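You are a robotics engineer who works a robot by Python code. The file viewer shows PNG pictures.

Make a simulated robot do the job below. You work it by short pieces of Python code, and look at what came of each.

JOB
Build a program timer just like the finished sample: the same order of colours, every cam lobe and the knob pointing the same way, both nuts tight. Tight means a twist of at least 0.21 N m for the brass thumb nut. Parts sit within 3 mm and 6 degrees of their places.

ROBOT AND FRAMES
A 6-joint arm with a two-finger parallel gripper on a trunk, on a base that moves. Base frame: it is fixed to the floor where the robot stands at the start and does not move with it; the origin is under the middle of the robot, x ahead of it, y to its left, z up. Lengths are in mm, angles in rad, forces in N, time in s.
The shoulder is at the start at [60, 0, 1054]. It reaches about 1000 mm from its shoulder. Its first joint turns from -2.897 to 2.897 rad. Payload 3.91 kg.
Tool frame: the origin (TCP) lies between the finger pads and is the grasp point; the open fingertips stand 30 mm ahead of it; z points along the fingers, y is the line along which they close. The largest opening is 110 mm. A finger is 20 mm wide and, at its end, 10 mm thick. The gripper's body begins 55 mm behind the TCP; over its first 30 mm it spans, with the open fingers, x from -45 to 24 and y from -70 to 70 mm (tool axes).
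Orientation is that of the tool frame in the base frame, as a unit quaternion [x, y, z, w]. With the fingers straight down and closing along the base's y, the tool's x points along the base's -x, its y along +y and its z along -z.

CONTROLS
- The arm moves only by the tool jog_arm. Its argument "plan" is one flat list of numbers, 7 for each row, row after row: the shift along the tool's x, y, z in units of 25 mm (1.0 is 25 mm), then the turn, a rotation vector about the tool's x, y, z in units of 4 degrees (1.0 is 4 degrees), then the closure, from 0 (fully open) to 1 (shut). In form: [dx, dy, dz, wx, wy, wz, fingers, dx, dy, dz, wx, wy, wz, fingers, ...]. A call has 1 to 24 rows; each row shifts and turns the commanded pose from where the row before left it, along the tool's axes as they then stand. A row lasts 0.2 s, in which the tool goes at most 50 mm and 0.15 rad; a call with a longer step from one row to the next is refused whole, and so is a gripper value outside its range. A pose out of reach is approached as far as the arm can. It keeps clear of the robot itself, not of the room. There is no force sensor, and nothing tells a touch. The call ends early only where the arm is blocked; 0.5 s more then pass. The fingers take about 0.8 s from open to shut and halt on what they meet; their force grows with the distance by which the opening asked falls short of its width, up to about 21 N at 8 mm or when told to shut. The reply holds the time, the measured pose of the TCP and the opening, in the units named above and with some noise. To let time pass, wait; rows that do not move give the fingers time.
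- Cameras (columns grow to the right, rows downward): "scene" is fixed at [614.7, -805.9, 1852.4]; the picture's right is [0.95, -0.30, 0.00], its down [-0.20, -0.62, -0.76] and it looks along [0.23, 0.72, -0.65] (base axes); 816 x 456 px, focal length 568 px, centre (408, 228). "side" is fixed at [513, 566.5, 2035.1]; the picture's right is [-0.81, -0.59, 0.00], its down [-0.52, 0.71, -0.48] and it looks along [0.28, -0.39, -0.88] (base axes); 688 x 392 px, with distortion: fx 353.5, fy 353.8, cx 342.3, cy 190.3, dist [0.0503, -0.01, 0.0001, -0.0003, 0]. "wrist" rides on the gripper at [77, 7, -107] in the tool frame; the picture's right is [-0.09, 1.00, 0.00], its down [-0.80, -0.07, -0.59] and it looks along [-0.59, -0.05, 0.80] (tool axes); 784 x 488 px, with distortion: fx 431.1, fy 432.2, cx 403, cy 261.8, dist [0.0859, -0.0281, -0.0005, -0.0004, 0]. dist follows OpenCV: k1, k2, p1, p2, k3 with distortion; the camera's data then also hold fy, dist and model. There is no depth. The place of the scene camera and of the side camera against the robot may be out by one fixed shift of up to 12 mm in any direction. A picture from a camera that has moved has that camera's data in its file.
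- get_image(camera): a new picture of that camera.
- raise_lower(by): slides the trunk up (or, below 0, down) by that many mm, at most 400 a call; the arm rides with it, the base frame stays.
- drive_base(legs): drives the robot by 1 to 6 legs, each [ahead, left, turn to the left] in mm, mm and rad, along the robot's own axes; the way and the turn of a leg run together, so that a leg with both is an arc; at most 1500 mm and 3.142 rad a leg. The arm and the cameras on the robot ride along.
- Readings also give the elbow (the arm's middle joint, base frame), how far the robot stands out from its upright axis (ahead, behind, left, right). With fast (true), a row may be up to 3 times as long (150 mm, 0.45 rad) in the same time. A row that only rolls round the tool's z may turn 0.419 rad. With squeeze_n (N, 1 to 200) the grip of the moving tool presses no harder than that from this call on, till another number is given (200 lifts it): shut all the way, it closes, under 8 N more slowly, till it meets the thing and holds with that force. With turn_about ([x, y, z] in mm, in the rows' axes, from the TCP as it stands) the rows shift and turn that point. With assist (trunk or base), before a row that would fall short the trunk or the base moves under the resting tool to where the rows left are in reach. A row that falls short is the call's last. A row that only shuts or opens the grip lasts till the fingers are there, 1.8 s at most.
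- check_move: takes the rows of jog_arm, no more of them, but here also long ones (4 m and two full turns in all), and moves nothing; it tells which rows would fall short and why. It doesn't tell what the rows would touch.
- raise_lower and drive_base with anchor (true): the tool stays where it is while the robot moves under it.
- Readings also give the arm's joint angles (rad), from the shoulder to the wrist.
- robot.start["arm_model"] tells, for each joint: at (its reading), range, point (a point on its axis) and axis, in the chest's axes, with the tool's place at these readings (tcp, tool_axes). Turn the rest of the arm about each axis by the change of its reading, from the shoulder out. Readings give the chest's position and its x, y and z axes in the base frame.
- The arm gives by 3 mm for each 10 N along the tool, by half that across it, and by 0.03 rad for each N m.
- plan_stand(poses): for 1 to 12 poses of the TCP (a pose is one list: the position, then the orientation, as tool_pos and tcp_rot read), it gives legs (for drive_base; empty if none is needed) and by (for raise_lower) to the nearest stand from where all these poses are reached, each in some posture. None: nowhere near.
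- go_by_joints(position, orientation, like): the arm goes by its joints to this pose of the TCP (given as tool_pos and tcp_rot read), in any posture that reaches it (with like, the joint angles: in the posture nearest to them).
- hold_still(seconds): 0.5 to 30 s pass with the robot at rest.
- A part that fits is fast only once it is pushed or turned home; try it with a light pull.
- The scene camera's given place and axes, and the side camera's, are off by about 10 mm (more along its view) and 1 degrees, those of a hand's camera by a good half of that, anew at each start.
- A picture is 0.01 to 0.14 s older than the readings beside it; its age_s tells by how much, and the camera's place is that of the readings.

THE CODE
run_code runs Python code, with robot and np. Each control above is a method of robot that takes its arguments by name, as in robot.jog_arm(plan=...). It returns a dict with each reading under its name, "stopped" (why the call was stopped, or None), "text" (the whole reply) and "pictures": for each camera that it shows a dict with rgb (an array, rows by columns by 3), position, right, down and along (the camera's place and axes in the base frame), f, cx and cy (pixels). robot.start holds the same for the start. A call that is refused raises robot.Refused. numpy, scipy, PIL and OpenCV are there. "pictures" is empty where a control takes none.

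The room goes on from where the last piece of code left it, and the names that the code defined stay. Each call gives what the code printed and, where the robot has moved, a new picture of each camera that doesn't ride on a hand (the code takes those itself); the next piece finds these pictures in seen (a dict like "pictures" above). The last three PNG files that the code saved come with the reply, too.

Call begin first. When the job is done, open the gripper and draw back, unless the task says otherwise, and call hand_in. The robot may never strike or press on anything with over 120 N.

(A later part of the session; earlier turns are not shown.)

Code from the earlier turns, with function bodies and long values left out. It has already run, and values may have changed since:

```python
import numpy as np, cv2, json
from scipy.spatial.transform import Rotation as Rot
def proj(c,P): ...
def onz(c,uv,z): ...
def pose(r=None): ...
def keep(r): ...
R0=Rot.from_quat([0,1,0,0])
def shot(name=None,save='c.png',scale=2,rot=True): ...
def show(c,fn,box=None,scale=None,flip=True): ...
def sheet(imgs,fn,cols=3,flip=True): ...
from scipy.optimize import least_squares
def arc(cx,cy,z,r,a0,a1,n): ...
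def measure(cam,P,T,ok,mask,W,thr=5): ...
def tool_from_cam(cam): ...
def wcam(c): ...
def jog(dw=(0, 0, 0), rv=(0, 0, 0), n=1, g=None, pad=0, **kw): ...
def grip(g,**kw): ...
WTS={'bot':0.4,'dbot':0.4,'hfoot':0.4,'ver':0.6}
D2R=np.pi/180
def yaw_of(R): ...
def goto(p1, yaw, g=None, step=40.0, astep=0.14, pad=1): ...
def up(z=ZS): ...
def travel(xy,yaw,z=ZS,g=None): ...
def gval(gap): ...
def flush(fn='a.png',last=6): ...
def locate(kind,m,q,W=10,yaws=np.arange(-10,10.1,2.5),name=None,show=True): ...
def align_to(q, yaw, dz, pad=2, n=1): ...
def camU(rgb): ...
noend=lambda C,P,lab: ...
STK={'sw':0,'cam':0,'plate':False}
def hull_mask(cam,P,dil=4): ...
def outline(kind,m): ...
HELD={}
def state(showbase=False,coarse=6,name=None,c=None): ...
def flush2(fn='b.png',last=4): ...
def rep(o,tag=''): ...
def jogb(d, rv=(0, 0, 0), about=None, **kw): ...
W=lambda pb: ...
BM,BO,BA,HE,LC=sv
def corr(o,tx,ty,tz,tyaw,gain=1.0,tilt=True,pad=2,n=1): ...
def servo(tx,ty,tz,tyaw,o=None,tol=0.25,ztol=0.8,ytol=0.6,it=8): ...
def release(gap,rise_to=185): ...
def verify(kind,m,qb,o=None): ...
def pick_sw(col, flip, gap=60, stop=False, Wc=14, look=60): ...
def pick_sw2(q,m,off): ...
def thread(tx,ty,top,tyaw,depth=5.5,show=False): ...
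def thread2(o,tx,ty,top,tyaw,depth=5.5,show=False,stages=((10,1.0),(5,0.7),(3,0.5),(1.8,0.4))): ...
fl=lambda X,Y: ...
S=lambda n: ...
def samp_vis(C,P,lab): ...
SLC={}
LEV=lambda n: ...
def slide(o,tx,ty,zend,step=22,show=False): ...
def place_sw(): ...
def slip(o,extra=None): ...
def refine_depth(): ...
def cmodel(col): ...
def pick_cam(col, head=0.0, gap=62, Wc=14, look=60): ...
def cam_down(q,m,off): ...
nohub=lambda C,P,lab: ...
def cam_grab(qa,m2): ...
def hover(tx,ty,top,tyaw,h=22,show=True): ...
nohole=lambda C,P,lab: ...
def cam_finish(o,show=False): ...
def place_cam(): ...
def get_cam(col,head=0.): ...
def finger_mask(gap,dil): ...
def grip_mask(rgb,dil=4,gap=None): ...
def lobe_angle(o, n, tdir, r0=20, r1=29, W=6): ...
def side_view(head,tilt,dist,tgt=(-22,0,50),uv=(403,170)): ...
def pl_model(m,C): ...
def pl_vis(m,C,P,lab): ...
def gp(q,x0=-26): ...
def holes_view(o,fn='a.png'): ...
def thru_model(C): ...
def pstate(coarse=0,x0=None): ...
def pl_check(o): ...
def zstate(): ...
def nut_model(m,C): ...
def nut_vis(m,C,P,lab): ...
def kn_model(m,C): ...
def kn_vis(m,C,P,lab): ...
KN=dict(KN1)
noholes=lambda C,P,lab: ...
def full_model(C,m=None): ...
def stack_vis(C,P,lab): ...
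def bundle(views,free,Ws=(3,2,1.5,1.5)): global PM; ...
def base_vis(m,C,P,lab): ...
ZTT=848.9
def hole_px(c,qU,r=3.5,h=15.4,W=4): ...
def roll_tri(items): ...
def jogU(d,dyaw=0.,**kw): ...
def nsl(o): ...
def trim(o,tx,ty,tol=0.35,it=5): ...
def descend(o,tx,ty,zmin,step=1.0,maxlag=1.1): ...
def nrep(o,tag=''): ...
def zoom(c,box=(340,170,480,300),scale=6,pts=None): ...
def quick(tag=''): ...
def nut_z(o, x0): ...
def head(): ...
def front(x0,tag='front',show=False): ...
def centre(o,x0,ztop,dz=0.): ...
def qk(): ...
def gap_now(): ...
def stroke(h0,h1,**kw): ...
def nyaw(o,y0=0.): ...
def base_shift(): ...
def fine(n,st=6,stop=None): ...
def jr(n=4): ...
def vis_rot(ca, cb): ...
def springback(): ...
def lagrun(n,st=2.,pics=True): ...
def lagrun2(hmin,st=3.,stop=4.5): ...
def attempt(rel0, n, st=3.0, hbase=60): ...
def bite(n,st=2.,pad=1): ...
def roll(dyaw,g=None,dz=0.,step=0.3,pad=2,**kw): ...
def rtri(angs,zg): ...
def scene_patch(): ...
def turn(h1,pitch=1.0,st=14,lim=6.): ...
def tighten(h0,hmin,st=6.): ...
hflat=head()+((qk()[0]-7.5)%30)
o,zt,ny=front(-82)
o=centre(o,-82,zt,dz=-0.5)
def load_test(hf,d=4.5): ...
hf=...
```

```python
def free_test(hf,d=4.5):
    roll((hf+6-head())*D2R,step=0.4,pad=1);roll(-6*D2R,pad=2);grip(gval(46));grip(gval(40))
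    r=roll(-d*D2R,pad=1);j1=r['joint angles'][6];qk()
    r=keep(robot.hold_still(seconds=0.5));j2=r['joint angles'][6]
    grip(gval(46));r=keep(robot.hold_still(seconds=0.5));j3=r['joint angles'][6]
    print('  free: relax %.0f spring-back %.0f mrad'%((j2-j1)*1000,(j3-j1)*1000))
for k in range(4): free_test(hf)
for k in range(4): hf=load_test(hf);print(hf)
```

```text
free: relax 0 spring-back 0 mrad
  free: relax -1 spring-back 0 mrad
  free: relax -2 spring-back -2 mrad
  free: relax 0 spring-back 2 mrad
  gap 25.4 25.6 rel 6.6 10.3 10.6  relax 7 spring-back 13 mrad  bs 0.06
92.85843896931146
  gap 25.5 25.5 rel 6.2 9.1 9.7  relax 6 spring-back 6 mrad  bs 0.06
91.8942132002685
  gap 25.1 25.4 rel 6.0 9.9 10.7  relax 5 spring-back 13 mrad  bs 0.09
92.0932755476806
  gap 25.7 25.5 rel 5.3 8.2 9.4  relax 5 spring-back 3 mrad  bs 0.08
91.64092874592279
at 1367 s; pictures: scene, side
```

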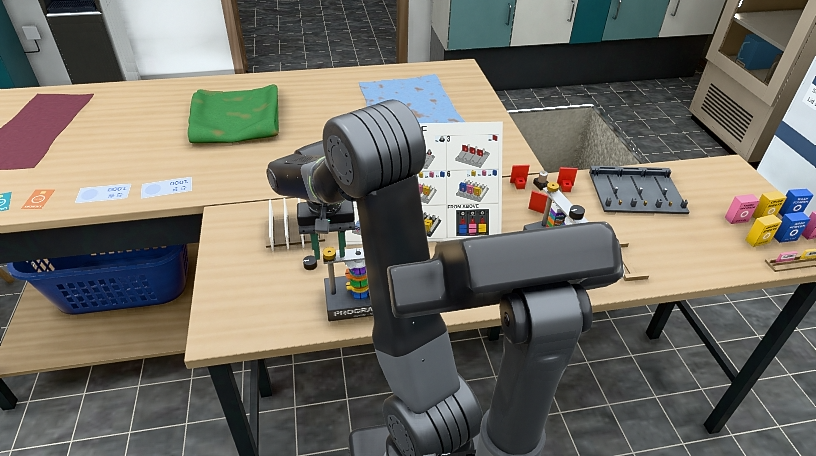

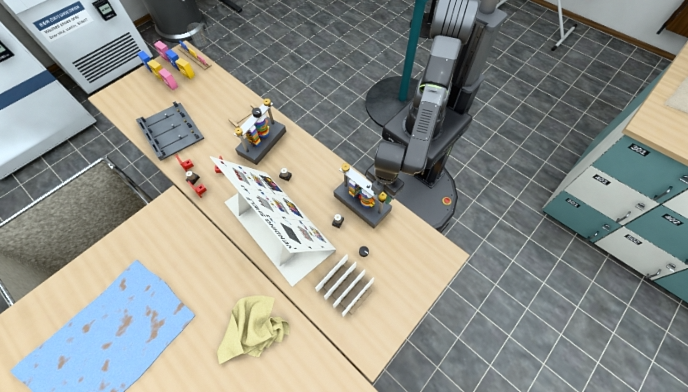

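```python
grip(gval(50));HELD.clear();STK['tops']=[(82,14.5,129),(-82,14.5,129)]
up(1100);travel((702,208),BA+30*D2R)
goto([702,208,ZTT+100],BA+30*D2R,pad=3,step=30)
WTS['line']=1.0
q=np.array([702,208,ZTT,178*D2R,0,0])
q,inf,c=locate('kn',KN,q,W=12,yaws=[0])
flush();show(c,'b.png')
```

```text
part [699.71 205.77 852.44] 178.32 n 95 mad 0.15 sd [0.12 0.05 0.29] in tool [ 5.25 -2.47 94.63]
at 1373 s; pictures: scene, side, a.png, b.png
```

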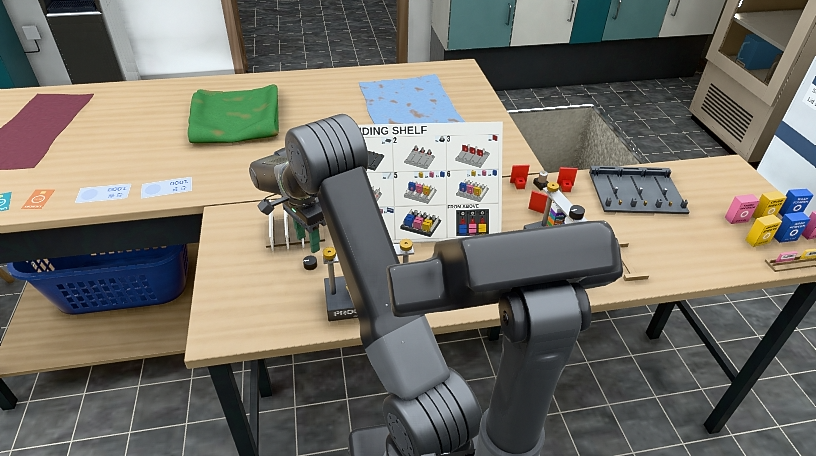

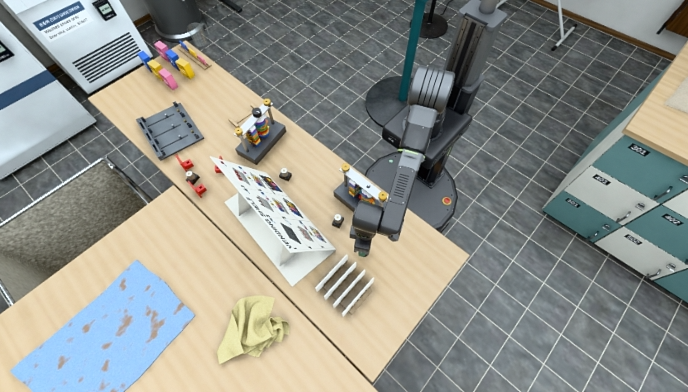

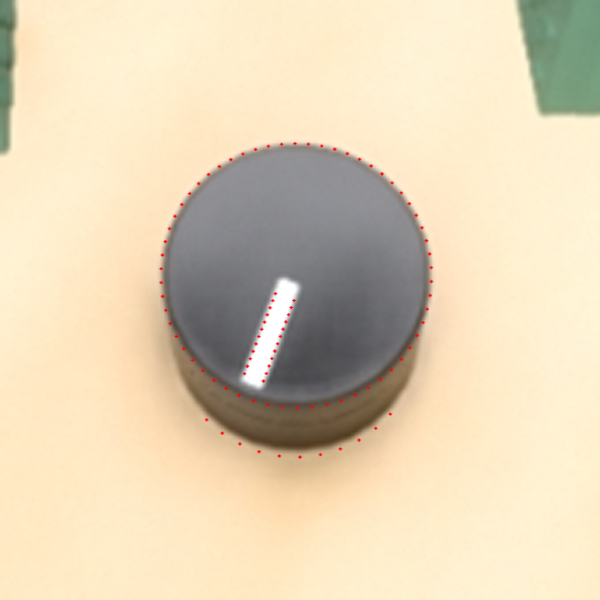

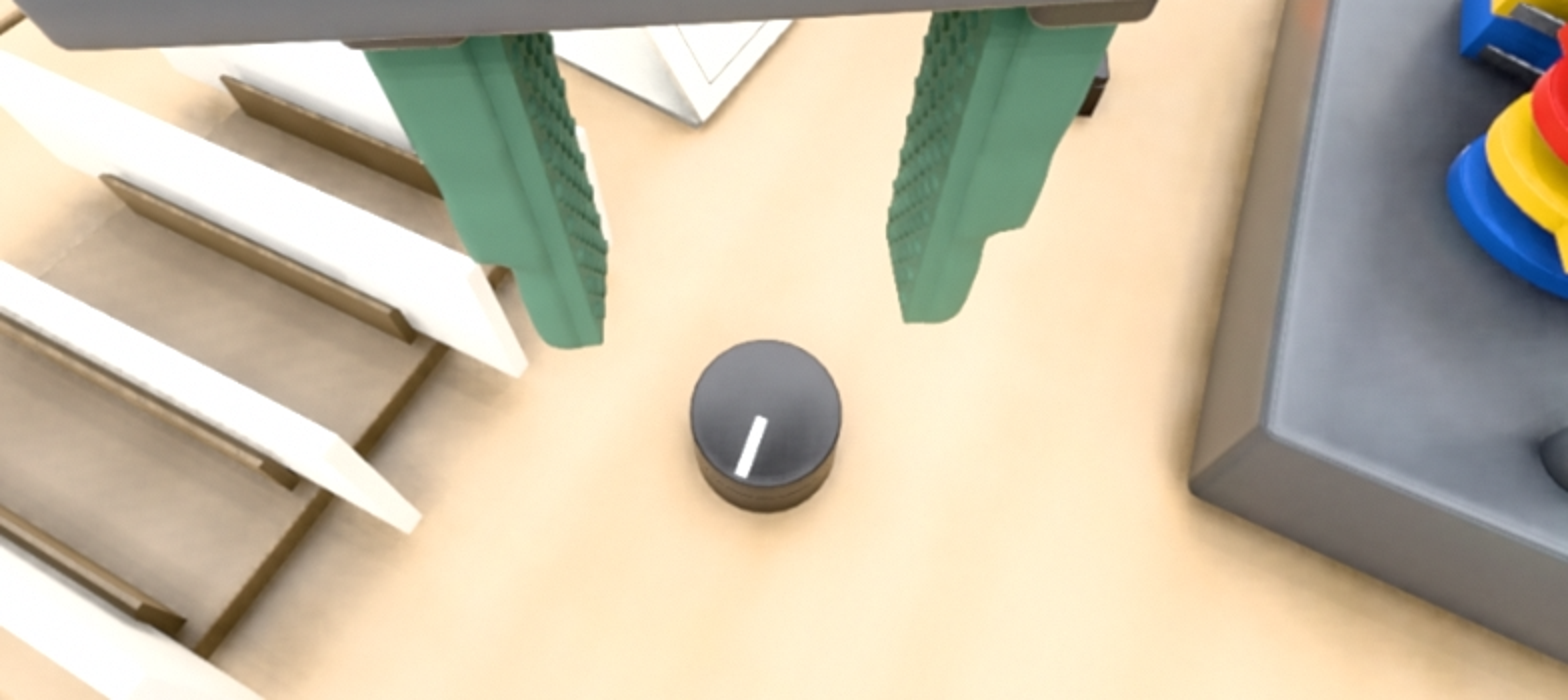

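```python
def top_px(c,x0,z,r=17.,W=5,arcs=None):
    cam=camU(c['rgb']);mask=grip_mask(c['rgb'],2);x=np.array([x0[0],x0[1],r]);n=72
    a=(np.arange(n)+.5)/n*360;far=(a<115)|(a>245)
    for W_ in (W,2,1.5):
        P,T=arc(x[0],x[1],z,x[2],0,2*np.pi,n);idx,qq,nr,w=measure(cam,P,T,far,mask,W_,8)
        f=lambda x:np.r_[((proj(cam,arc(x[0],x[1],z,x[2],0,2*np.pi,n)[0][idx])-qq)*nr).sum(1)*w/.3]
        s=least_squares(f,x,loss='cauchy');x=s.x
    return proj(cam,np.array([x[0],x[1],z]))[0],x,np.median(abs(s.fun))*.3
def mark_fit(c,x,z):
    cam=camU(None);g=np.arange(-16,16,.1);X,Y=np.meshgrid(g,g,indexing='ij');U=proj(cam,np.c_[X.ravel()+x[0],Y.ravel()+x[1],np.full(X.size,z)]).astype(np.float32)
    im=cv2.remap(c['rgb'].astype(np.float32).mean(2),U[:,0].reshape(X.shape),U[:,1].reshape(X.shape),cv2.INTER_CUBIC);r=np.hypot(X,Y)
    bg=np.median(im[r<14]);hi=im[r<14].max();w=np.clip((im-(bg+0.45*(hi-bg)))/(0.3*(hi-bg)),0,1)*(r<15.8)
    cx,cy=(w*X).sum()/w.sum(),(w*Y).sum()/w.sum();a=np.arctan2(cy,cx)
    for it in range(2):
        s_=(X-cx)*np.cos(a)+(Y-cy)*np.sin(a);t_=-(X-cx)*np.sin(a)+(Y-cy)*np.cos(a);k=w*(abs(s_)<5.3)*(abs(t_)<3)
        A=np.c_[s_.ravel(),np.ones(s_.size)]*np.sqrt(k.ravel())[:,None];b=np.linalg.lstsq(A,(t_*np.sqrt(k)).ravel(),rcond=None)[0];a+=np.arctan(b[0])
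    return np.degrees(a),np.degrees(np.arctan2(cy,cx)),np.hypot(cx,cy)
q[2]=ZTT;q[:2]=onz(wcam(c),proj(wcam(c),np.array([699.71,205.77,852.44+19.3]))[0],ZTT+19.3)[:2]
align_to(q,BA+30*D2R,100,pad=3)
it=[];KV=[]
for h_ in (-40,20,70,140,180):
    roll((h_-head())*D2R,pad=4);c=shot(save=None);uv,x,e=top_px(c,(0,0),-80.7,W=7);mk=mark_fit(c,x,-80.7);it.append((head()-180,uv));KV.append(c);print(h_,x,e,'mark',np.round(mk,1),'abs %.1f'%((mk[0]+head())%360))
Ph=roll_tri(it);print('top z',pose()[0][2]+Ph[2])
for c in KV: print(top_px(c,(0,0),Ph[2],W=7)[1])
show(c,'a.png')
```

```text
-40 [ 0.89 -0.39 16.94] 0.059433036835409125 mark [-133.4 -131.1    8.7] abs 186.3
20 [-0.9  -0.83 16.9 ] 0.04970649995069636 mark [166.1 165.    8.5] abs 186.2
70 [-0.83  0.29 16.89] 0.061996550580116085 mark [116.1 113.1   8.8] abs 185.8
140 [ 0.03  0.6  16.84] 0.08288393471541597 mark [45.9 43.3  9.3] abs 186.2
180 [ 0.01  0.13 16.9 ] 0.07056656374807481 mark [6.4 5.5 9.4] abs 186.3
  tri [  0.23   0.64 -80.66] res [-0.63 -1.31  0.76  0.99 -0.65  0.42  0.05 -0.54  1.16  0.42]
top z 869.0410257291109
[ 0.87 -0.39 16.94]
[-0.92 -0.83 16.89]
[-0.85  0.3  16.88]
[ 0.01  0.6  16.83]
[-0.01  0.13 16.9 ]
at 1382 s; pictures: scene, side, a.png
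```

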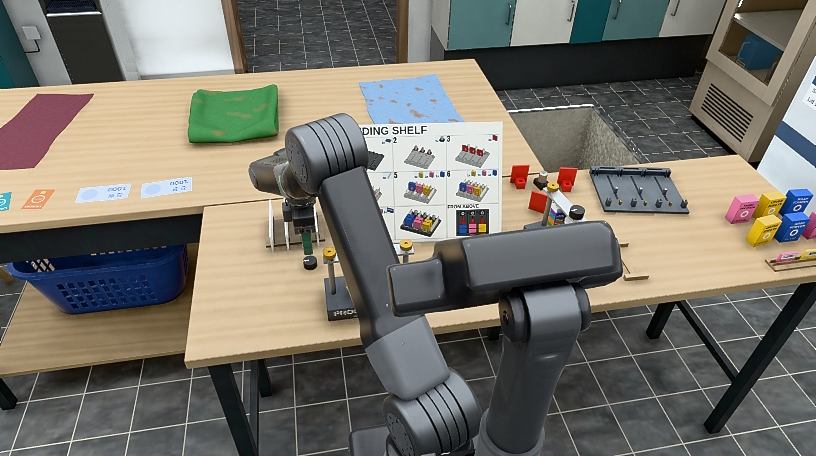

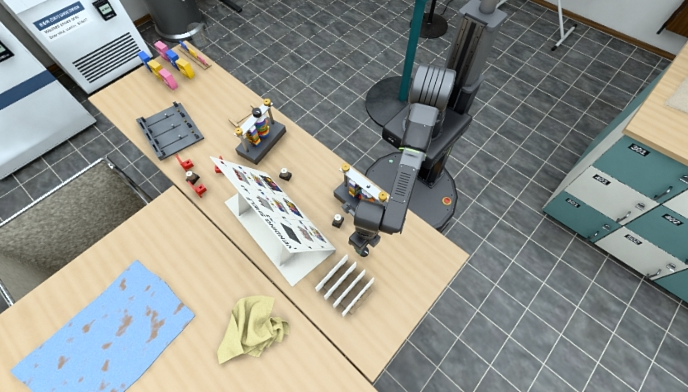

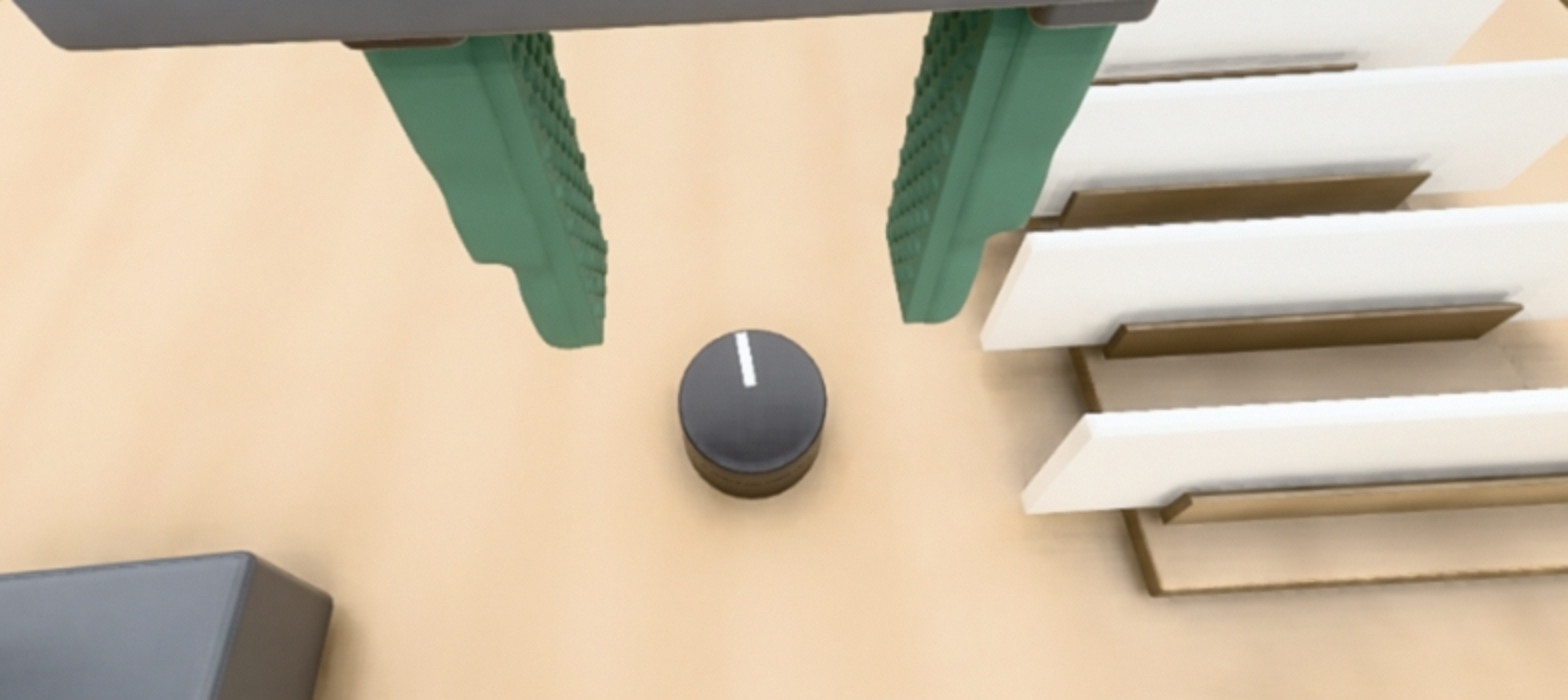

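```python
KH=19.3
roll((186.2-head())*D2R,pad=2)
def kn_in(c,z0,R_=16.9,W=6):
    uv,x,e=top_px(c,(0,0),z0,W=W);z=106.6-(106.6-z0)*R_/x[2];uv,x,e=top_px(c,onz(camU(None),uv,z)[:2],z,W=3);mk=mark_fit(c,x,z)
    print('   knob top in hand',x[:2],'z %.2f'%z,'r %.2f'%x[2],'res %.2f'%e,'mark',np.round(mk,1));return np.r_[x[:2],z],mk
P,mk=kn_in(shot(save=None),-80.7)
jogU([P[0]*.7,P[1],-45],n=3,pad=3);P,mk=kn_in(shot(save=None),-35.7)
jogU([P[0],P[1],-(abs(P[2])/2+35.7/2-15.8)],n=3,pad=3);c=shot(save=None);P,mk=kn_in(c,-15.8);print(pose()[0],pose()[0][2]+P[2])
show(c,'a.png')
```

```text
knob top in hand [0.3  0.17] z -81.19 r 16.90 res 0.07 mark [-0.3 -0.4  9.3]
   knob top in hand [-0.39 -0.22] z -36.21 r 16.90 res 0.08 mark [-0.2 -0.4  9.4]
   knob top in hand [-0.04 -0.15] z -16.14 r 16.90 res 0.08 mark [ 0.  -0.3  9.5]
[701.  206.2 885. ] 868.8610225929956
at 1385 s; pictures: scene, side, a.png
```

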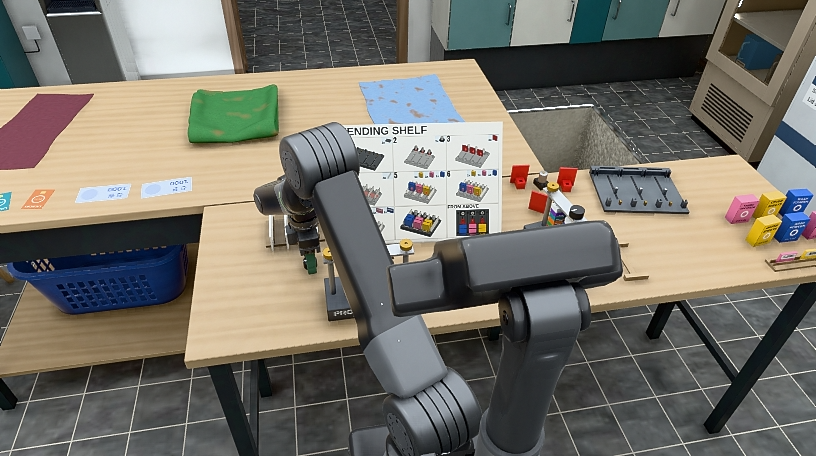

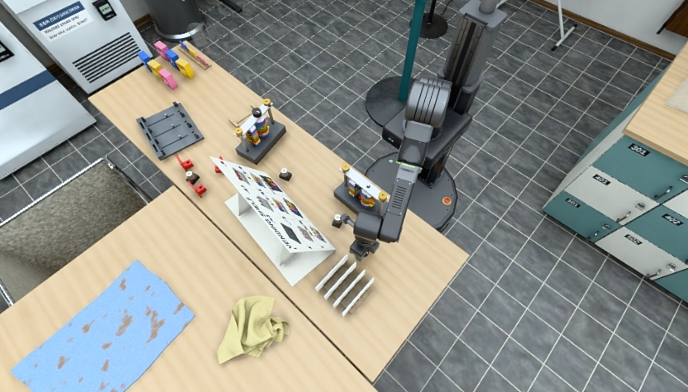

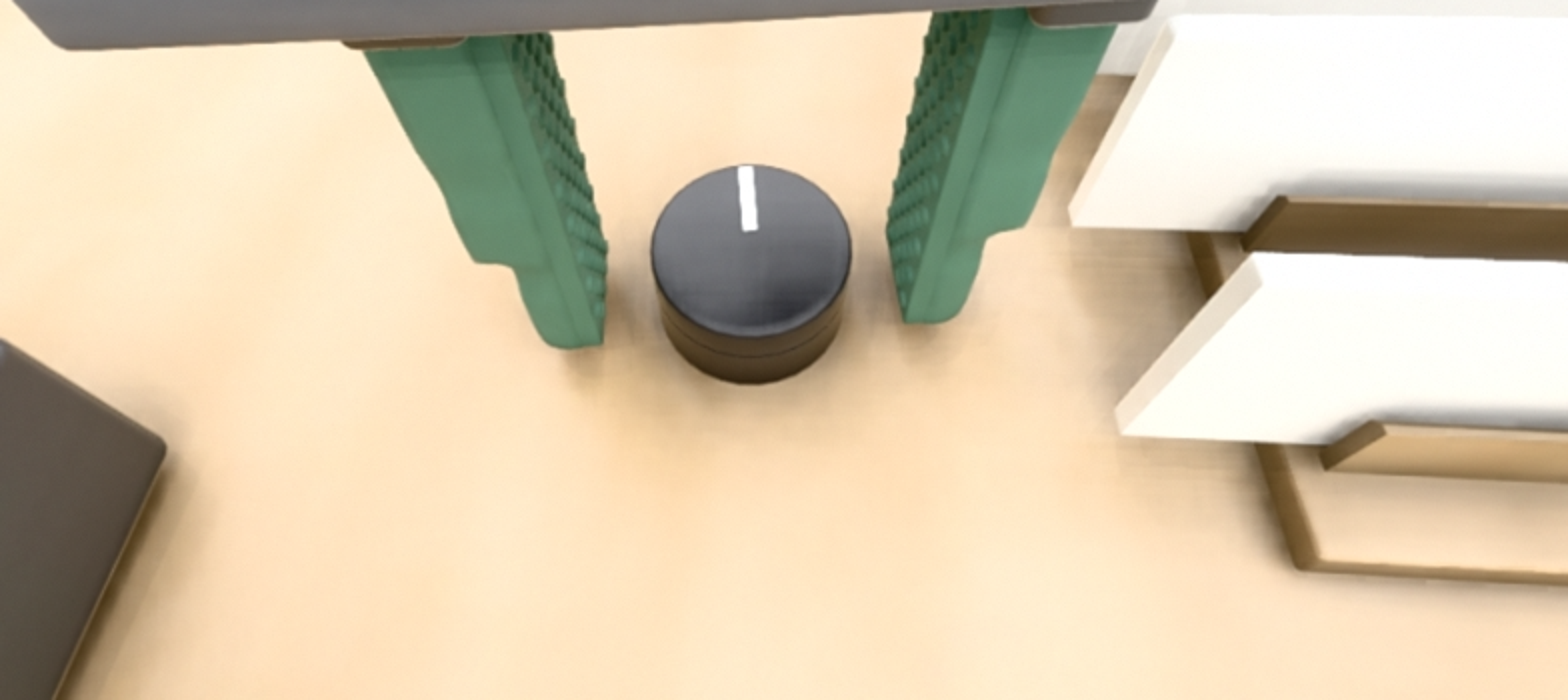

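```python
cam=camU(c['rgb']);zb=P[2]-19.
for W_ in(5,2):
    Pb,Tb=arc(P[0],P[1],zb,16.9,np.pi-.7,np.pi+.7,20);idx,qq,nr,w=measure(cam,Pb,Tb,np.ones(20,bool),None,W_,10)
    zb=least_squares(lambda z:((proj(cam,arc(P[0],P[1],z[0],16.9,np.pi-.7,np.pi+.7,20)[0][idx])-qq)*nr).sum(1),[zb]).x[0]
print('height',P[2]-zb)
grip(gval(40));g=grip(1.0);print('gap',g);assert 30<g<35
c=shot(save=None);P2,mk=kn_in(c,P[2])
jog([0,0,70],n=5,pad=2);c=shot(save=None);P3,mk=kn_in(c,P[2]);print(top_px(c,P3,P[2])[1])
show(c,'a.png')
```

```text
height 18.07584546646239
gap 32.8
   knob top in hand [1.42 0.02] z -17.31 r 16.90 res 0.07 mark [-0.2 -0.2  9.4]
   knob top in hand [1.7  0.01] z -17.77 r 16.90 res 0.06 mark [-0.2 -0.2  9.4]
[ 0.67  0.06 16.68]
at 1388 s; pictures: scene, side, a.png
```

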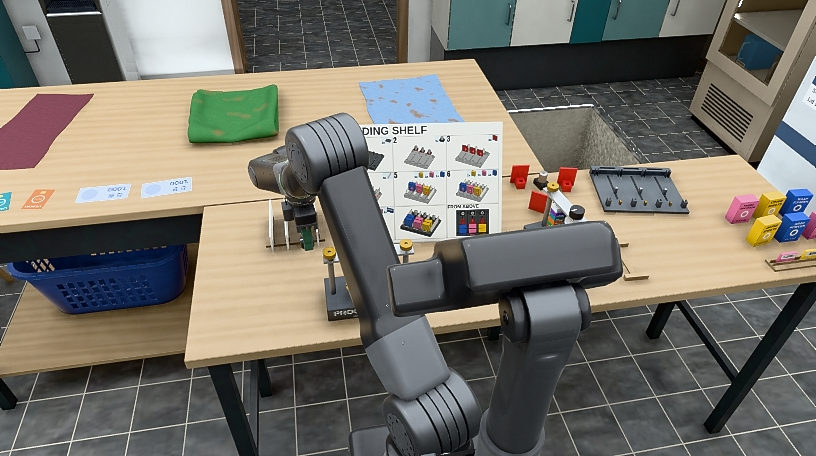

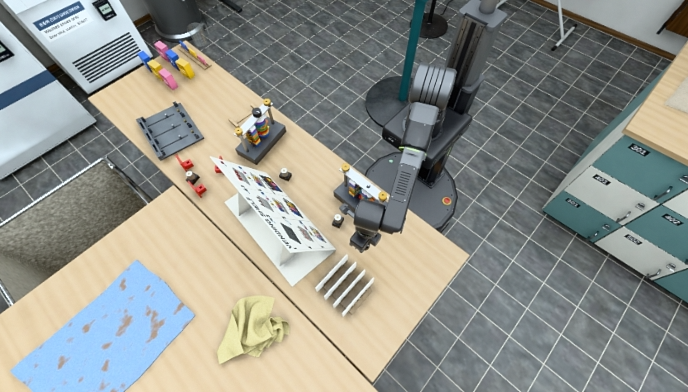

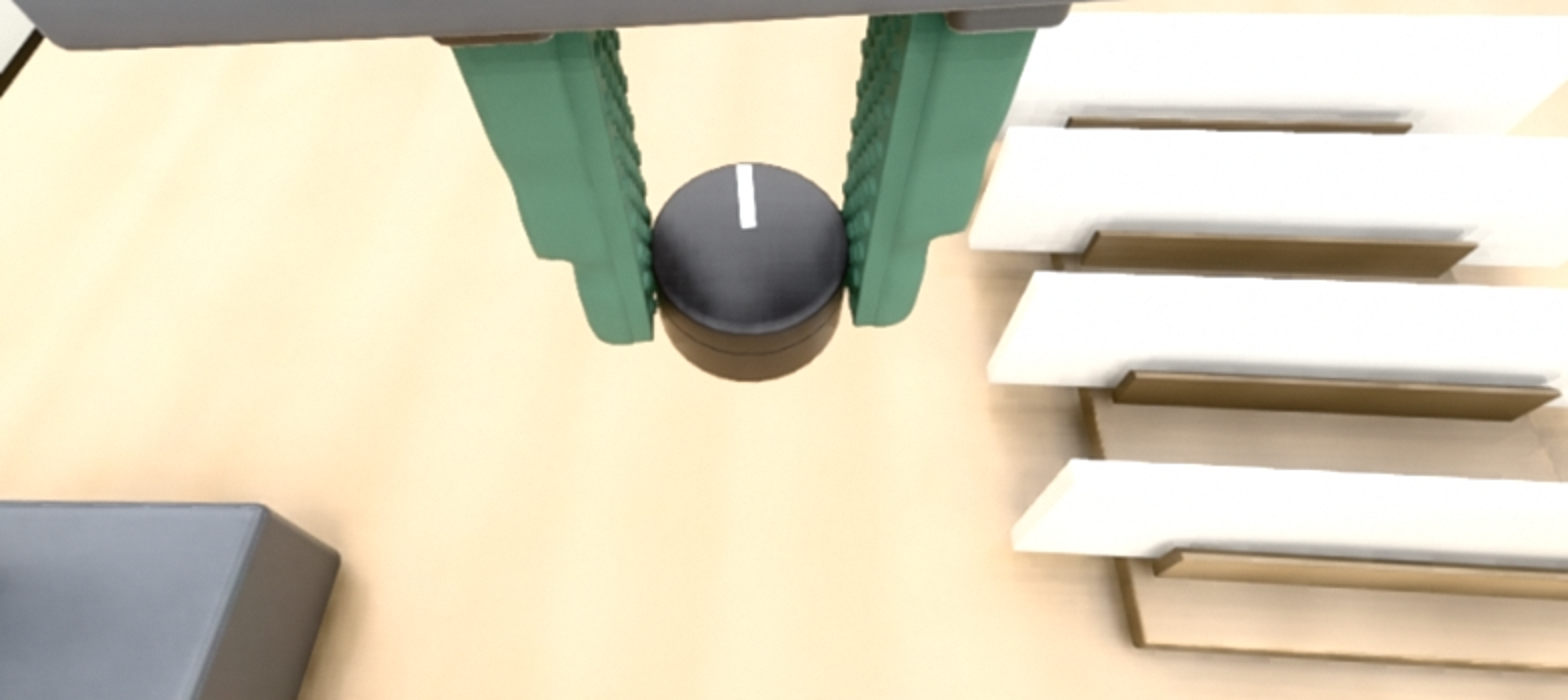

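```python
ZK=-16.14
def kn_xy(c):
    cam=camU(c['rgb']);mask=grip_mask(c['rgb'],2);x=HELD['q'][:2].copy();n=72;a=(np.arange(n)+.5)/n*360;far=(a<62)|(a>298)
    for W_ in(4,2,1.5):
        P,T=arc(x[0],x[1],ZK,16.9,0,2*np.pi,n);idx,qq,nr,w=measure(cam,P,T,far&(np.minimum(a,360-a)>8),mask,W_,8)
        s=least_squares(lambda x:((proj(cam,arc(x[0],x[1],ZK,16.9,0,2*np.pi,n)[0][idx])-qq)*nr).sum(1)*w/.3,x,loss='cauchy');x=s.x
    return x,mark_fit(c,x,ZK)
mK=dict(KN,R=16.9,h=18.5)
HELD.clear();HELD.update(kind='kn',m=mK,q=np.array([0.45,0.05,ZK-18.5,-0.2*D2R,0,0]),extra=None)
x,mk=kn_xy(c);print(x,mk);HELD['q'][:2]=x
def nsl(o):
    x,mk=kn_xy(o['c']);return np.r_[x-HELD['q'][:2],mk[0]]
o=hover(-22,0,124.6,np.pi/2,h=22);print(nsl(o));assert o['inf']['n']>120 and o['inf']['mad']<0.35
for dz,gain in((10,1.),(5,.7),(3,.6)):
    corr(o,-22,0,124.6+dz,np.pi/2,gain=gain,tilt=dz>6,pad=3);o=state(dz<4);rep(o,'near')
o=trim(o,-22,0)
flush2()
```

```text
[0.38 0.05] (np.float64(-0.12188965911025322), np.float64(-0.13669921111132638), np.float64(9.519499776251685))
  hover part [-21.95   0.81 145.33] yaw 90.64 tilt [ 0.22 -0.12] n 158 mad 0.26 sd [0.19 0.07 0.2 ] d [-1.11  0.36 -0.52]
  slip [ 0.3  -0.21 11.89  0.38]
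[-0.01 -0.   -0.11]
near part [-21.96   0.03 135.32] yaw 89.77 tilt [ 0.09 -0.17] n 160 mad 0.21 sd [0.12 0.05 0.12] d [-0.93 -0.52 -0.08]
near part [-22.44  -0.34 130.07] yaw 89.78 tilt [ 0.15 -0.12] n 162 mad 0.24 sd [0.16 0.07 0.17] d [-0.8  -0.53 -0.95]
near part [-21.99   0.23 127.69] yaw 89.75 tilt [ 0.07 -0.21] n 162 mad 0.22 sd [0.12 0.05 0.11] d [-0.47 -1.06  0.6 ]
at 1396 s; pictures: scene, side, b.png
```

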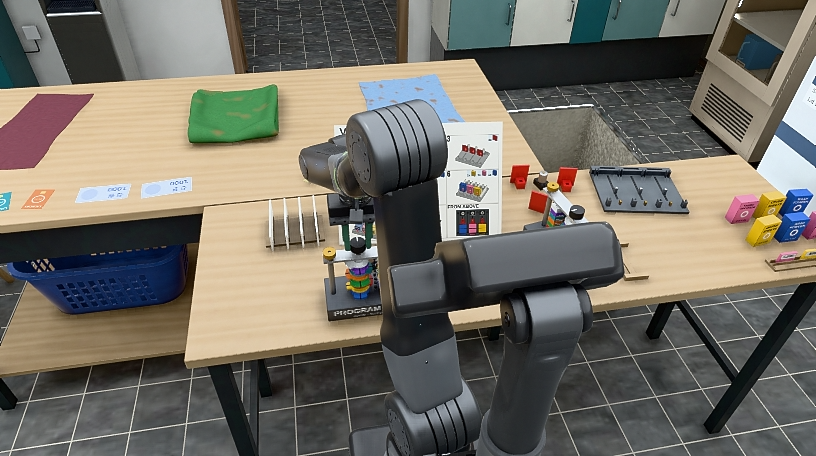

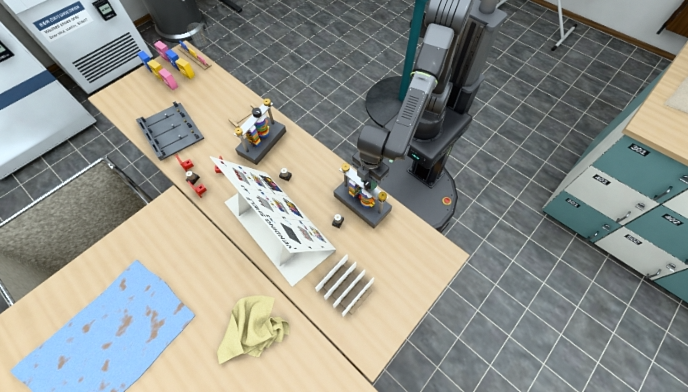

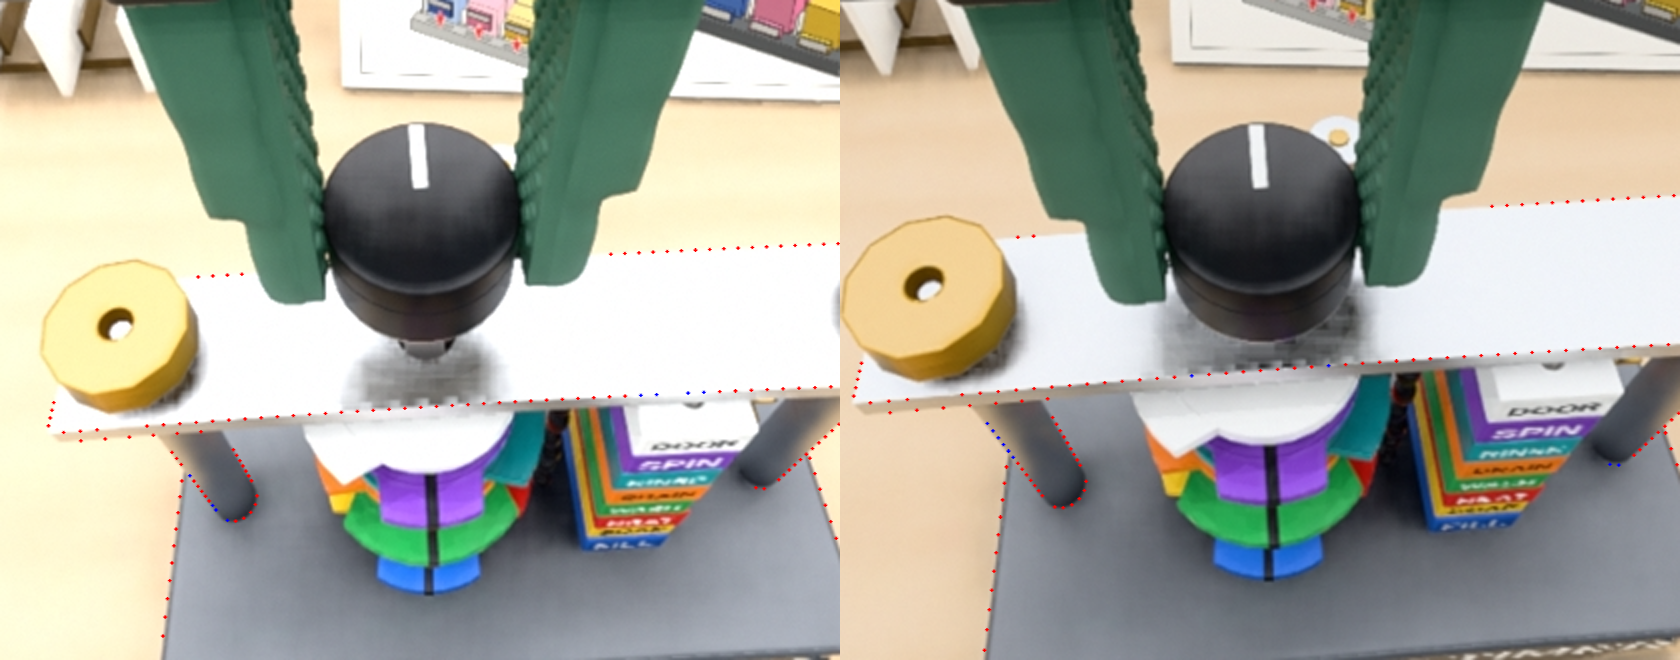

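```python
o,zc=descend(o,-22.1,0,113.5,maxlag=1.2)
```

```text
cmd 126.7 lag -0.50 slip 0.03 0.01 part [-22.45  -0.03 126.19] yaw 89.76 tilt [ 0.11 -0.23] n 163 mad 0.21 sd [0.12 0.06 0.13] d [ 0.29 -0.76  0.78]
  cmd 125.7 lag -0.20 slip 0.03 0.01 part [-21.97  -0.34 125.49] yaw 89.74 tilt [ 0.08 -0.19] n 163 mad 0.21 sd [0.11 0.05 0.12] d [-0.94  0.51 -0.31]
  cmd 124.7 lag -0.14 slip 0.03 0.00 part [-21.78   0.1  124.55] yaw 89.75 tilt [ 0.12 -0.18] n 163 mad 0.22 sd [0.12 0.05 0.12] d [-1.13 -0.22  0.83]
  cmd 123.7 lag 0.30 slip 0.02 0.03 part [-21.8   -0.07 124.  ] yaw 89.74 tilt [ 0.17 -0.17] n 163 mad 0.20 sd [0.13 0.05 0.12] d [-1.13 -0.26  0.72]
  cmd 122.7 lag -0.19 slip 0.03 0.00 part [-22.16  -0.08 122.5 ] yaw 89.74 tilt [ 0.04 -0.07] n 163 mad 0.21 sd [0.12 0.05 0.11] d [-1.14 -0.79 -0.16]
  cmd 121.7 lag 0.46 slip 0.03 -0.01 part [-22.31  -0.07 122.15] yaw 89.74 tilt [ 0.01 -0.07] n 162 mad 0.19 sd [0.12 0.05 0.11] d [-1.18 -0.77 -0.1 ]
  cmd 120.7 lag -0.13 slip 0.03 -0.02 part [-22.23  -0.09 120.56] yaw 89.76 tilt [ 0.13 -0.13] n 161 mad 0.22 sd [0.13 0.06 0.13] d [-1.37  0.02 -0.73]
  cmd 119.7 lag 0.21 slip 0.03 -0.00 part [-22.04  -0.06 119.91] yaw 89.73 tilt [ 0.11 -0.09] n 160 mad 0.21 sd [0.11 0.05 0.11] d [-1.49 -0.03 -0.85]
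  cmd 118.7 lag -0.09 slip 0.03 -0.01 part [-22.19  -0.03 118.61] yaw 89.75 tilt [ 0.09 -0.05] n 159 mad 0.20 sd [0.12 0.05 0.11] d [-0.27 -0.26 -0.06]
  cmd 117.7 lag 0.87 slip 0.05 -0.02 part [-22.24  -0.04 118.56] yaw 89.74 tilt [ 0.08 -0.07] n 159 mad 0.22 sd [0.12 0.05 0.11] d [-0.31 -0.27 -0.01]
  cmd 116.7 lag 0.63 slip 0.05 -0.03 part [-21.99   0.02 117.33] yaw 89.76 tilt [ 0.17 -0.05] n 158 mad 0.21 sd [0.12 0.05 0.11] d [ 0.19 -0.35  0.66]
  cmd 115.7 lag 0.44 slip 0.08 -0.07 part [-22.16  -0.05 116.14] yaw 89.76 tilt [ 0.09 -0.06] n 158 mad 0.22 sd [0.13 0.06 0.12] d [-0.8  -0.49  0.03]
  cmd 114.7 lag 0.01 slip 0.08 -0.08 part [-22.12  -0.04 114.7 ] yaw 89.74 tilt [ 0.09 -0.09] n 158 mad 0.22 sd [0.12 0.05 0.11] d [-1.02 -1.66  0.61]
  cmd 113.7 lag 0.72 slip 0.10 -0.08 part [-22.32  -0.21 114.41] yaw 89.76 tilt [-0.01 -0.09] n 158 mad 0.19 sd [0.12 0.05 0.1 ] d [-0.89 -1.61  0.52]
  cmd 112.7 lag 1.74 slip 0.10 -0.08 part [-22.31  -0.21 114.43] yaw 89.74 tilt [-0.   -0.09] n 158 mad 0.22 sd [0.12 0.05 0.11] d [-0.88 -1.61  0.54]
STOPPED
at 1407 s; pictures: scene, side
```

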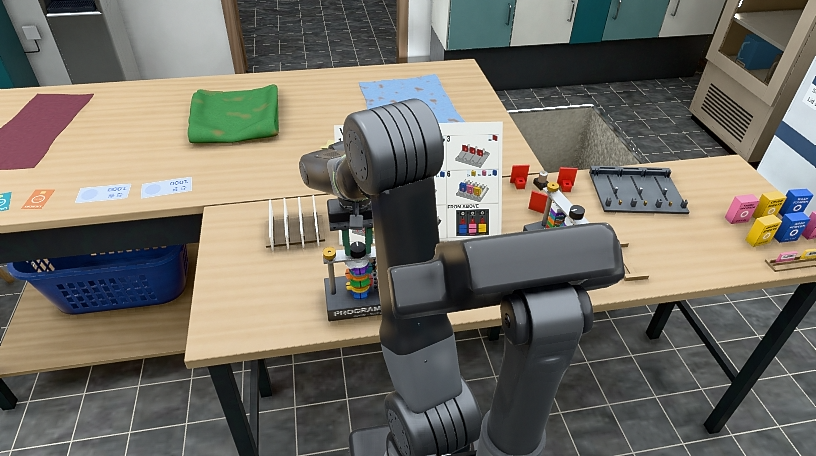

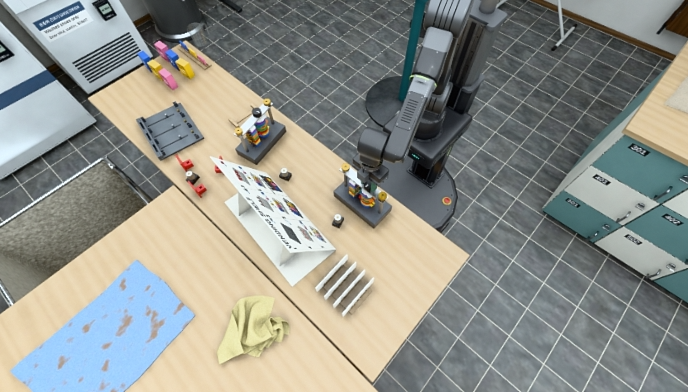

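```python
def zstep(dz,tag):
    global zc
    jogb([0,0,dz],pad=3);zc+=dz;o=state();sl=nsl(o);print(tag,'cmd %.1f knob'%zc,o['pp'],'lag %.2f'%(o['pp'][2]-zc),'slip',sl,'bs %.2f'%base_shift());return o,sl
for k in range(3):
    o,sl=zstep(-1.0,'press')
    if sl[0]>0.6: break
o,sl=zstep(o['pp'][2]-zc,'neutral')
for k in range(3):
    o,sl=zstep(0.5,'pull')
o,sl=zstep(-1.5-1.5,'back')
```

```text
press cmd 111.7 knob [-22.3   -0.2  114.44] lag 2.75 slip [ 0.06 -0.04 -0.23] bs 0.05
press cmd 110.7 knob [-22.2   -0.   114.09] lag 3.39 slip [ 0.05 -0.06 -0.14] bs 0.07
press cmd 109.7 knob [-22.25  -0.03 114.17] lag 4.47 slip [ 0.07 -0.06 -0.28] bs 0.06
neutral cmd 114.2 knob [-22.35  -0.25 114.56] lag 0.39 slip [ 0.07 -0.05 -0.06] bs 0.04
pull cmd 114.7 knob [-22.41  -0.33 114.69] lag 0.02 slip [ 0.08 -0.04 -0.24] bs 0.05
pull cmd 115.2 knob [-22.44  -0.37 114.78] lag -0.39 slip [ 0.08 -0.04 -0.25] bs 0.07
pull cmd 115.7 knob [-22.41  -0.34 114.71] lag -0.95 slip [ 0.07 -0.04 -0.24] bs 0.05
back cmd 112.7 knob [-22.4   -0.27 114.57] lag 1.91 slip [ 0.07 -0.05 -0.24] bs 0.04
at 1414 s; pictures: scene, side
```

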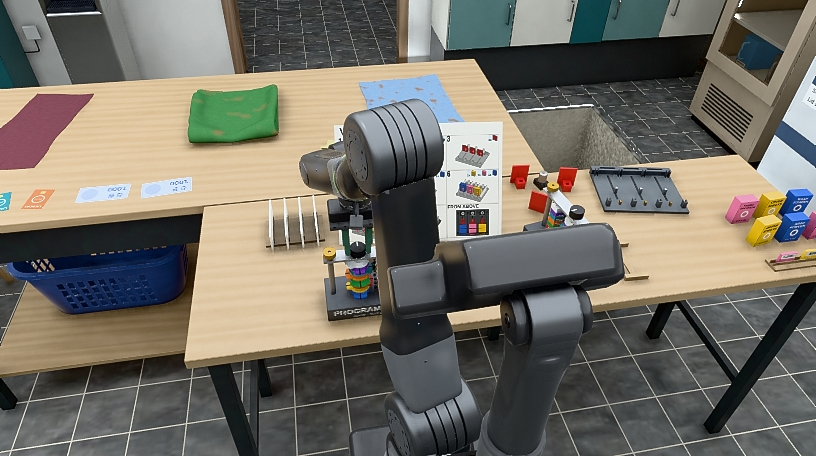

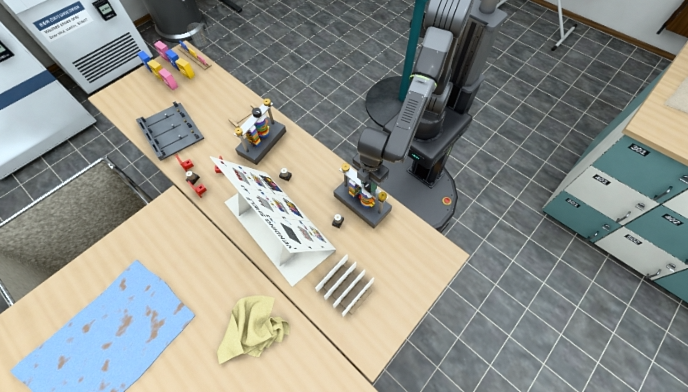

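```python
o,sl=zstep(3.0,'pull');o,sl=zstep(0.6,'pull');o,sl=zstep(0.5,'pull')
o,sl=zstep(112.0-zc,'seat');o,sl=zstep(2.2,'neutral')
grip(gval(44));keep(robot.hold_still(seconds=0.6));HK=dict(HELD)
o=state();P,mk=kn_in(o['c'],ZK);RU=o['R']*R0.inv();print('knob top',o['p']+RU.apply(P),'mark',np.degrees(o['yaw'])+0.2+mk[0])
HELD.clear();STK['tops']=[(82,14.5,129),(-82,14.5,129),(-22,17.2,134)]
jog([0,0,60],n=4,pad=2);o=state();show(o['c'],'a.png')
```

```text
pull cmd 115.7 knob [-22.44  -0.37 114.79] lag -0.88 slip [ 0.07 -0.04 -0.24] bs 0.07
pull cmd 116.3 knob [-22.44  -0.38 114.79] lag -1.48 slip [ 0.08 -0.05 -0.18] bs 0.06
pull cmd 116.8 knob [-22.43  -0.36 114.74] lag -2.03 slip [ 0.08 -0.05 -0.24] bs 0.10
seat cmd 112.0 knob [-22.41  -0.3  114.63] lag 2.63 slip [ 0.07 -0.05 -0.23] bs 0.06
neutral cmd 114.2 knob [-22.36  -0.25 114.55] lag 0.35 slip [ 0.05 -0.05 -0.19] bs 0.04
   knob top in hand [-0.19  0.74] z -14.72 r 16.90 res 0.10 mark [0.  0.2 9.4]
knob top [-22.32  -0.2  133.07] mark 90.04287630560269
at 1421 s; pictures: scene, side, a.png
```

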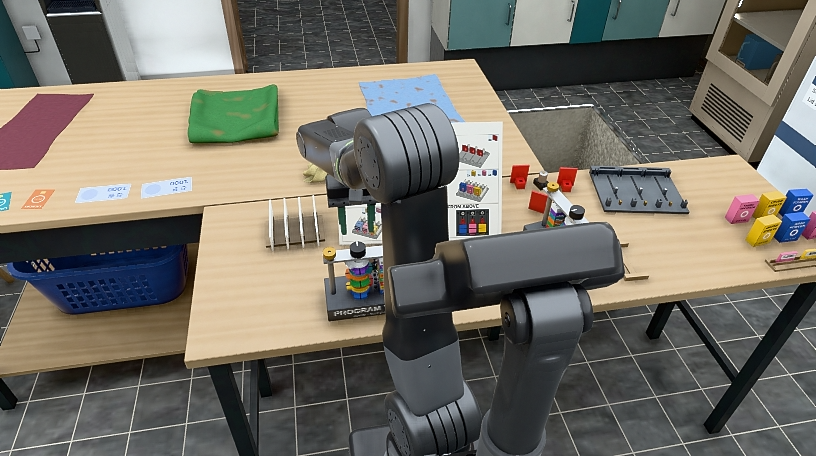

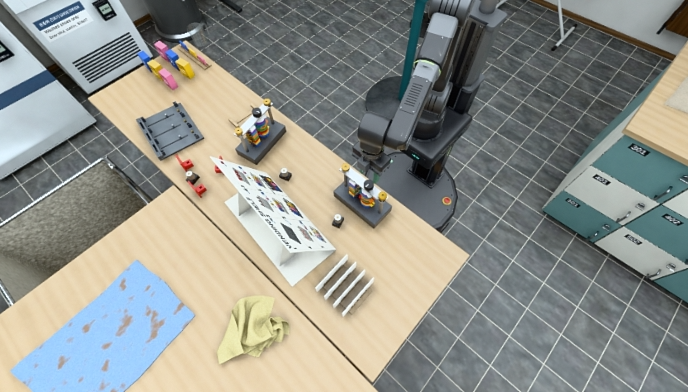

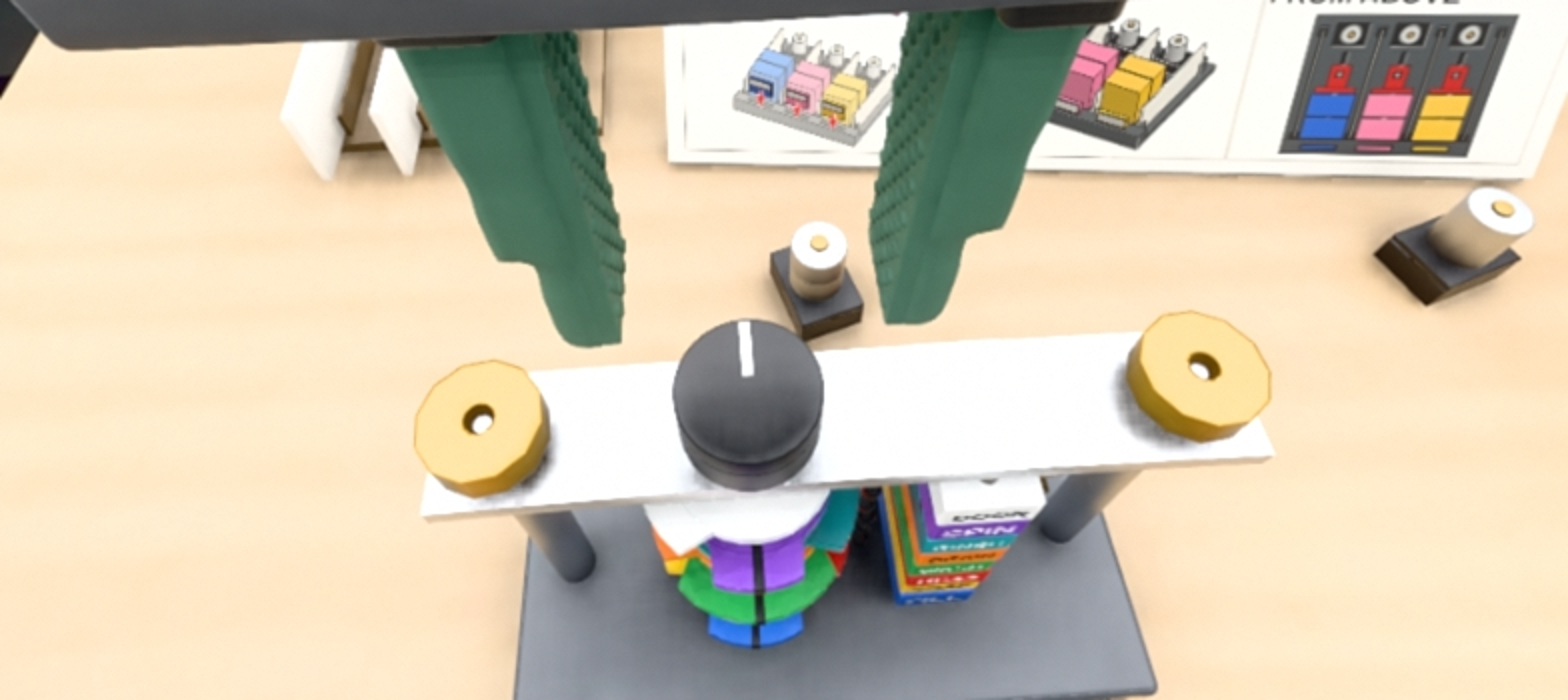

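```python
print(type(SLC),len(SLC))
items=list(SLC.items()) if isinstance(SLC,dict) else list(enumerate(SLC))
ims=[]
for k,v in items:
    cam=v if isinstance(v,dict) else v[0]
    p,R=tool_from_cam(cam);print(k,'cam',cam['position'],'along',cam['along'],'tcp',p,'toolz',R.apply([0,0,1]),'head %.0f'%np.degrees(yaw_of(R)))
    ims.append(cam['rgb'][::-1,::-1].copy())
sheet(ims,'a.png',2,False)
```

```text
<class 'dict'> 10
s1 cam [-254.82   37.83  259.64] along [ 0.9  -0.1  -0.42] tcp [-137.14   26.38  202.33] toolz [ 0.47 -0.03 -0.88] head -4
s2 cam [-171.44  204.53  239.82] along [ 0.6  -0.71 -0.37] tcp [-92.15 112.66 189.47] toolz [ 0.36 -0.39 -0.85] head -47
s3 cam [ 11.6  262.32 223.45] along [-0.1  -0.94 -0.33] tcp [  1.03 139.4  178.25] toolz [-0.03 -0.56 -0.83] head -93
s4 cam [-49.85 200.19 265.64] along [ 0.16 -0.82 -0.54] tcp [-26.92  93.35 192.69] toolz [ 0.09 -0.34 -0.94] head -76
s5 cam [-208.42  113.22  257.36] along [ 0.78 -0.41 -0.47] tcp [-105.3    61.38  194.57] toolz [ 0.4  -0.18 -0.9 ] head -25
s6 cam [-216.11  -82.03  244.13] along [ 0.83  0.38 -0.42] tcp [-109.06  -31.18  187.4 ] toolz [ 0.43  0.22 -0.88] head 27
s7 cam [-127.43 -186.02  231.33] along [ 0.49  0.79 -0.38] tcp [-65.68 -82.06 179.92] toolz [ 0.25  0.45 -0.86] head 61
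s8 cam [  -2.06 -208.22  223.52] along [-0.    0.93 -0.37] tcp [ -4.3  -87.16 172.5 ] toolz [-0.03  0.52 -0.85] head -267
s9 cam [ -12.78 -263.39  174.52] along [ 0.04  0.93 -0.37] tcp [  -9.72 -142.07  124.19] toolz [-0.01  0.53 -0.85] head -270
p1 cam [-168.92 -130.1   266.88] along [ 0.59 -0.08 -0.8 ] tcp [ -92.41 -138.63  160.41] toolz [ 0.  0. -1.] head -3
at 1421 s; pictures: none, as the robot has not moved
```

```python
grip(0.0)
def to_view(k):
    cam=SLC[k];pb,Rb=tool_from_cam(cam);pw=W(pb);Rw=Rot.from_rotvec([0,0,BA])*Rb
    pl=robot.plan_stand(poses=[list(pw)+list(Rw.as_quat())]);print(k,pw,pl['legs'],pl['by']);return pw,Rw,pl
for k in('s8','s7','s6','s1','s5'): to_view(k)
```

```text
s8 [ 797.11  -34.74 1064.3 ] [] 0.0
s7 [ 736.8   -22.23 1071.72] [] 0.0
s6 [ 699.91   33.53 1079.2 ] [] 0.0
s1 [ 679.01   94.07 1094.13] [] 0.0
s5 [ 714.86  124.95 1086.37] [] 0.0
at 1422 s; pictures: scene, side
```

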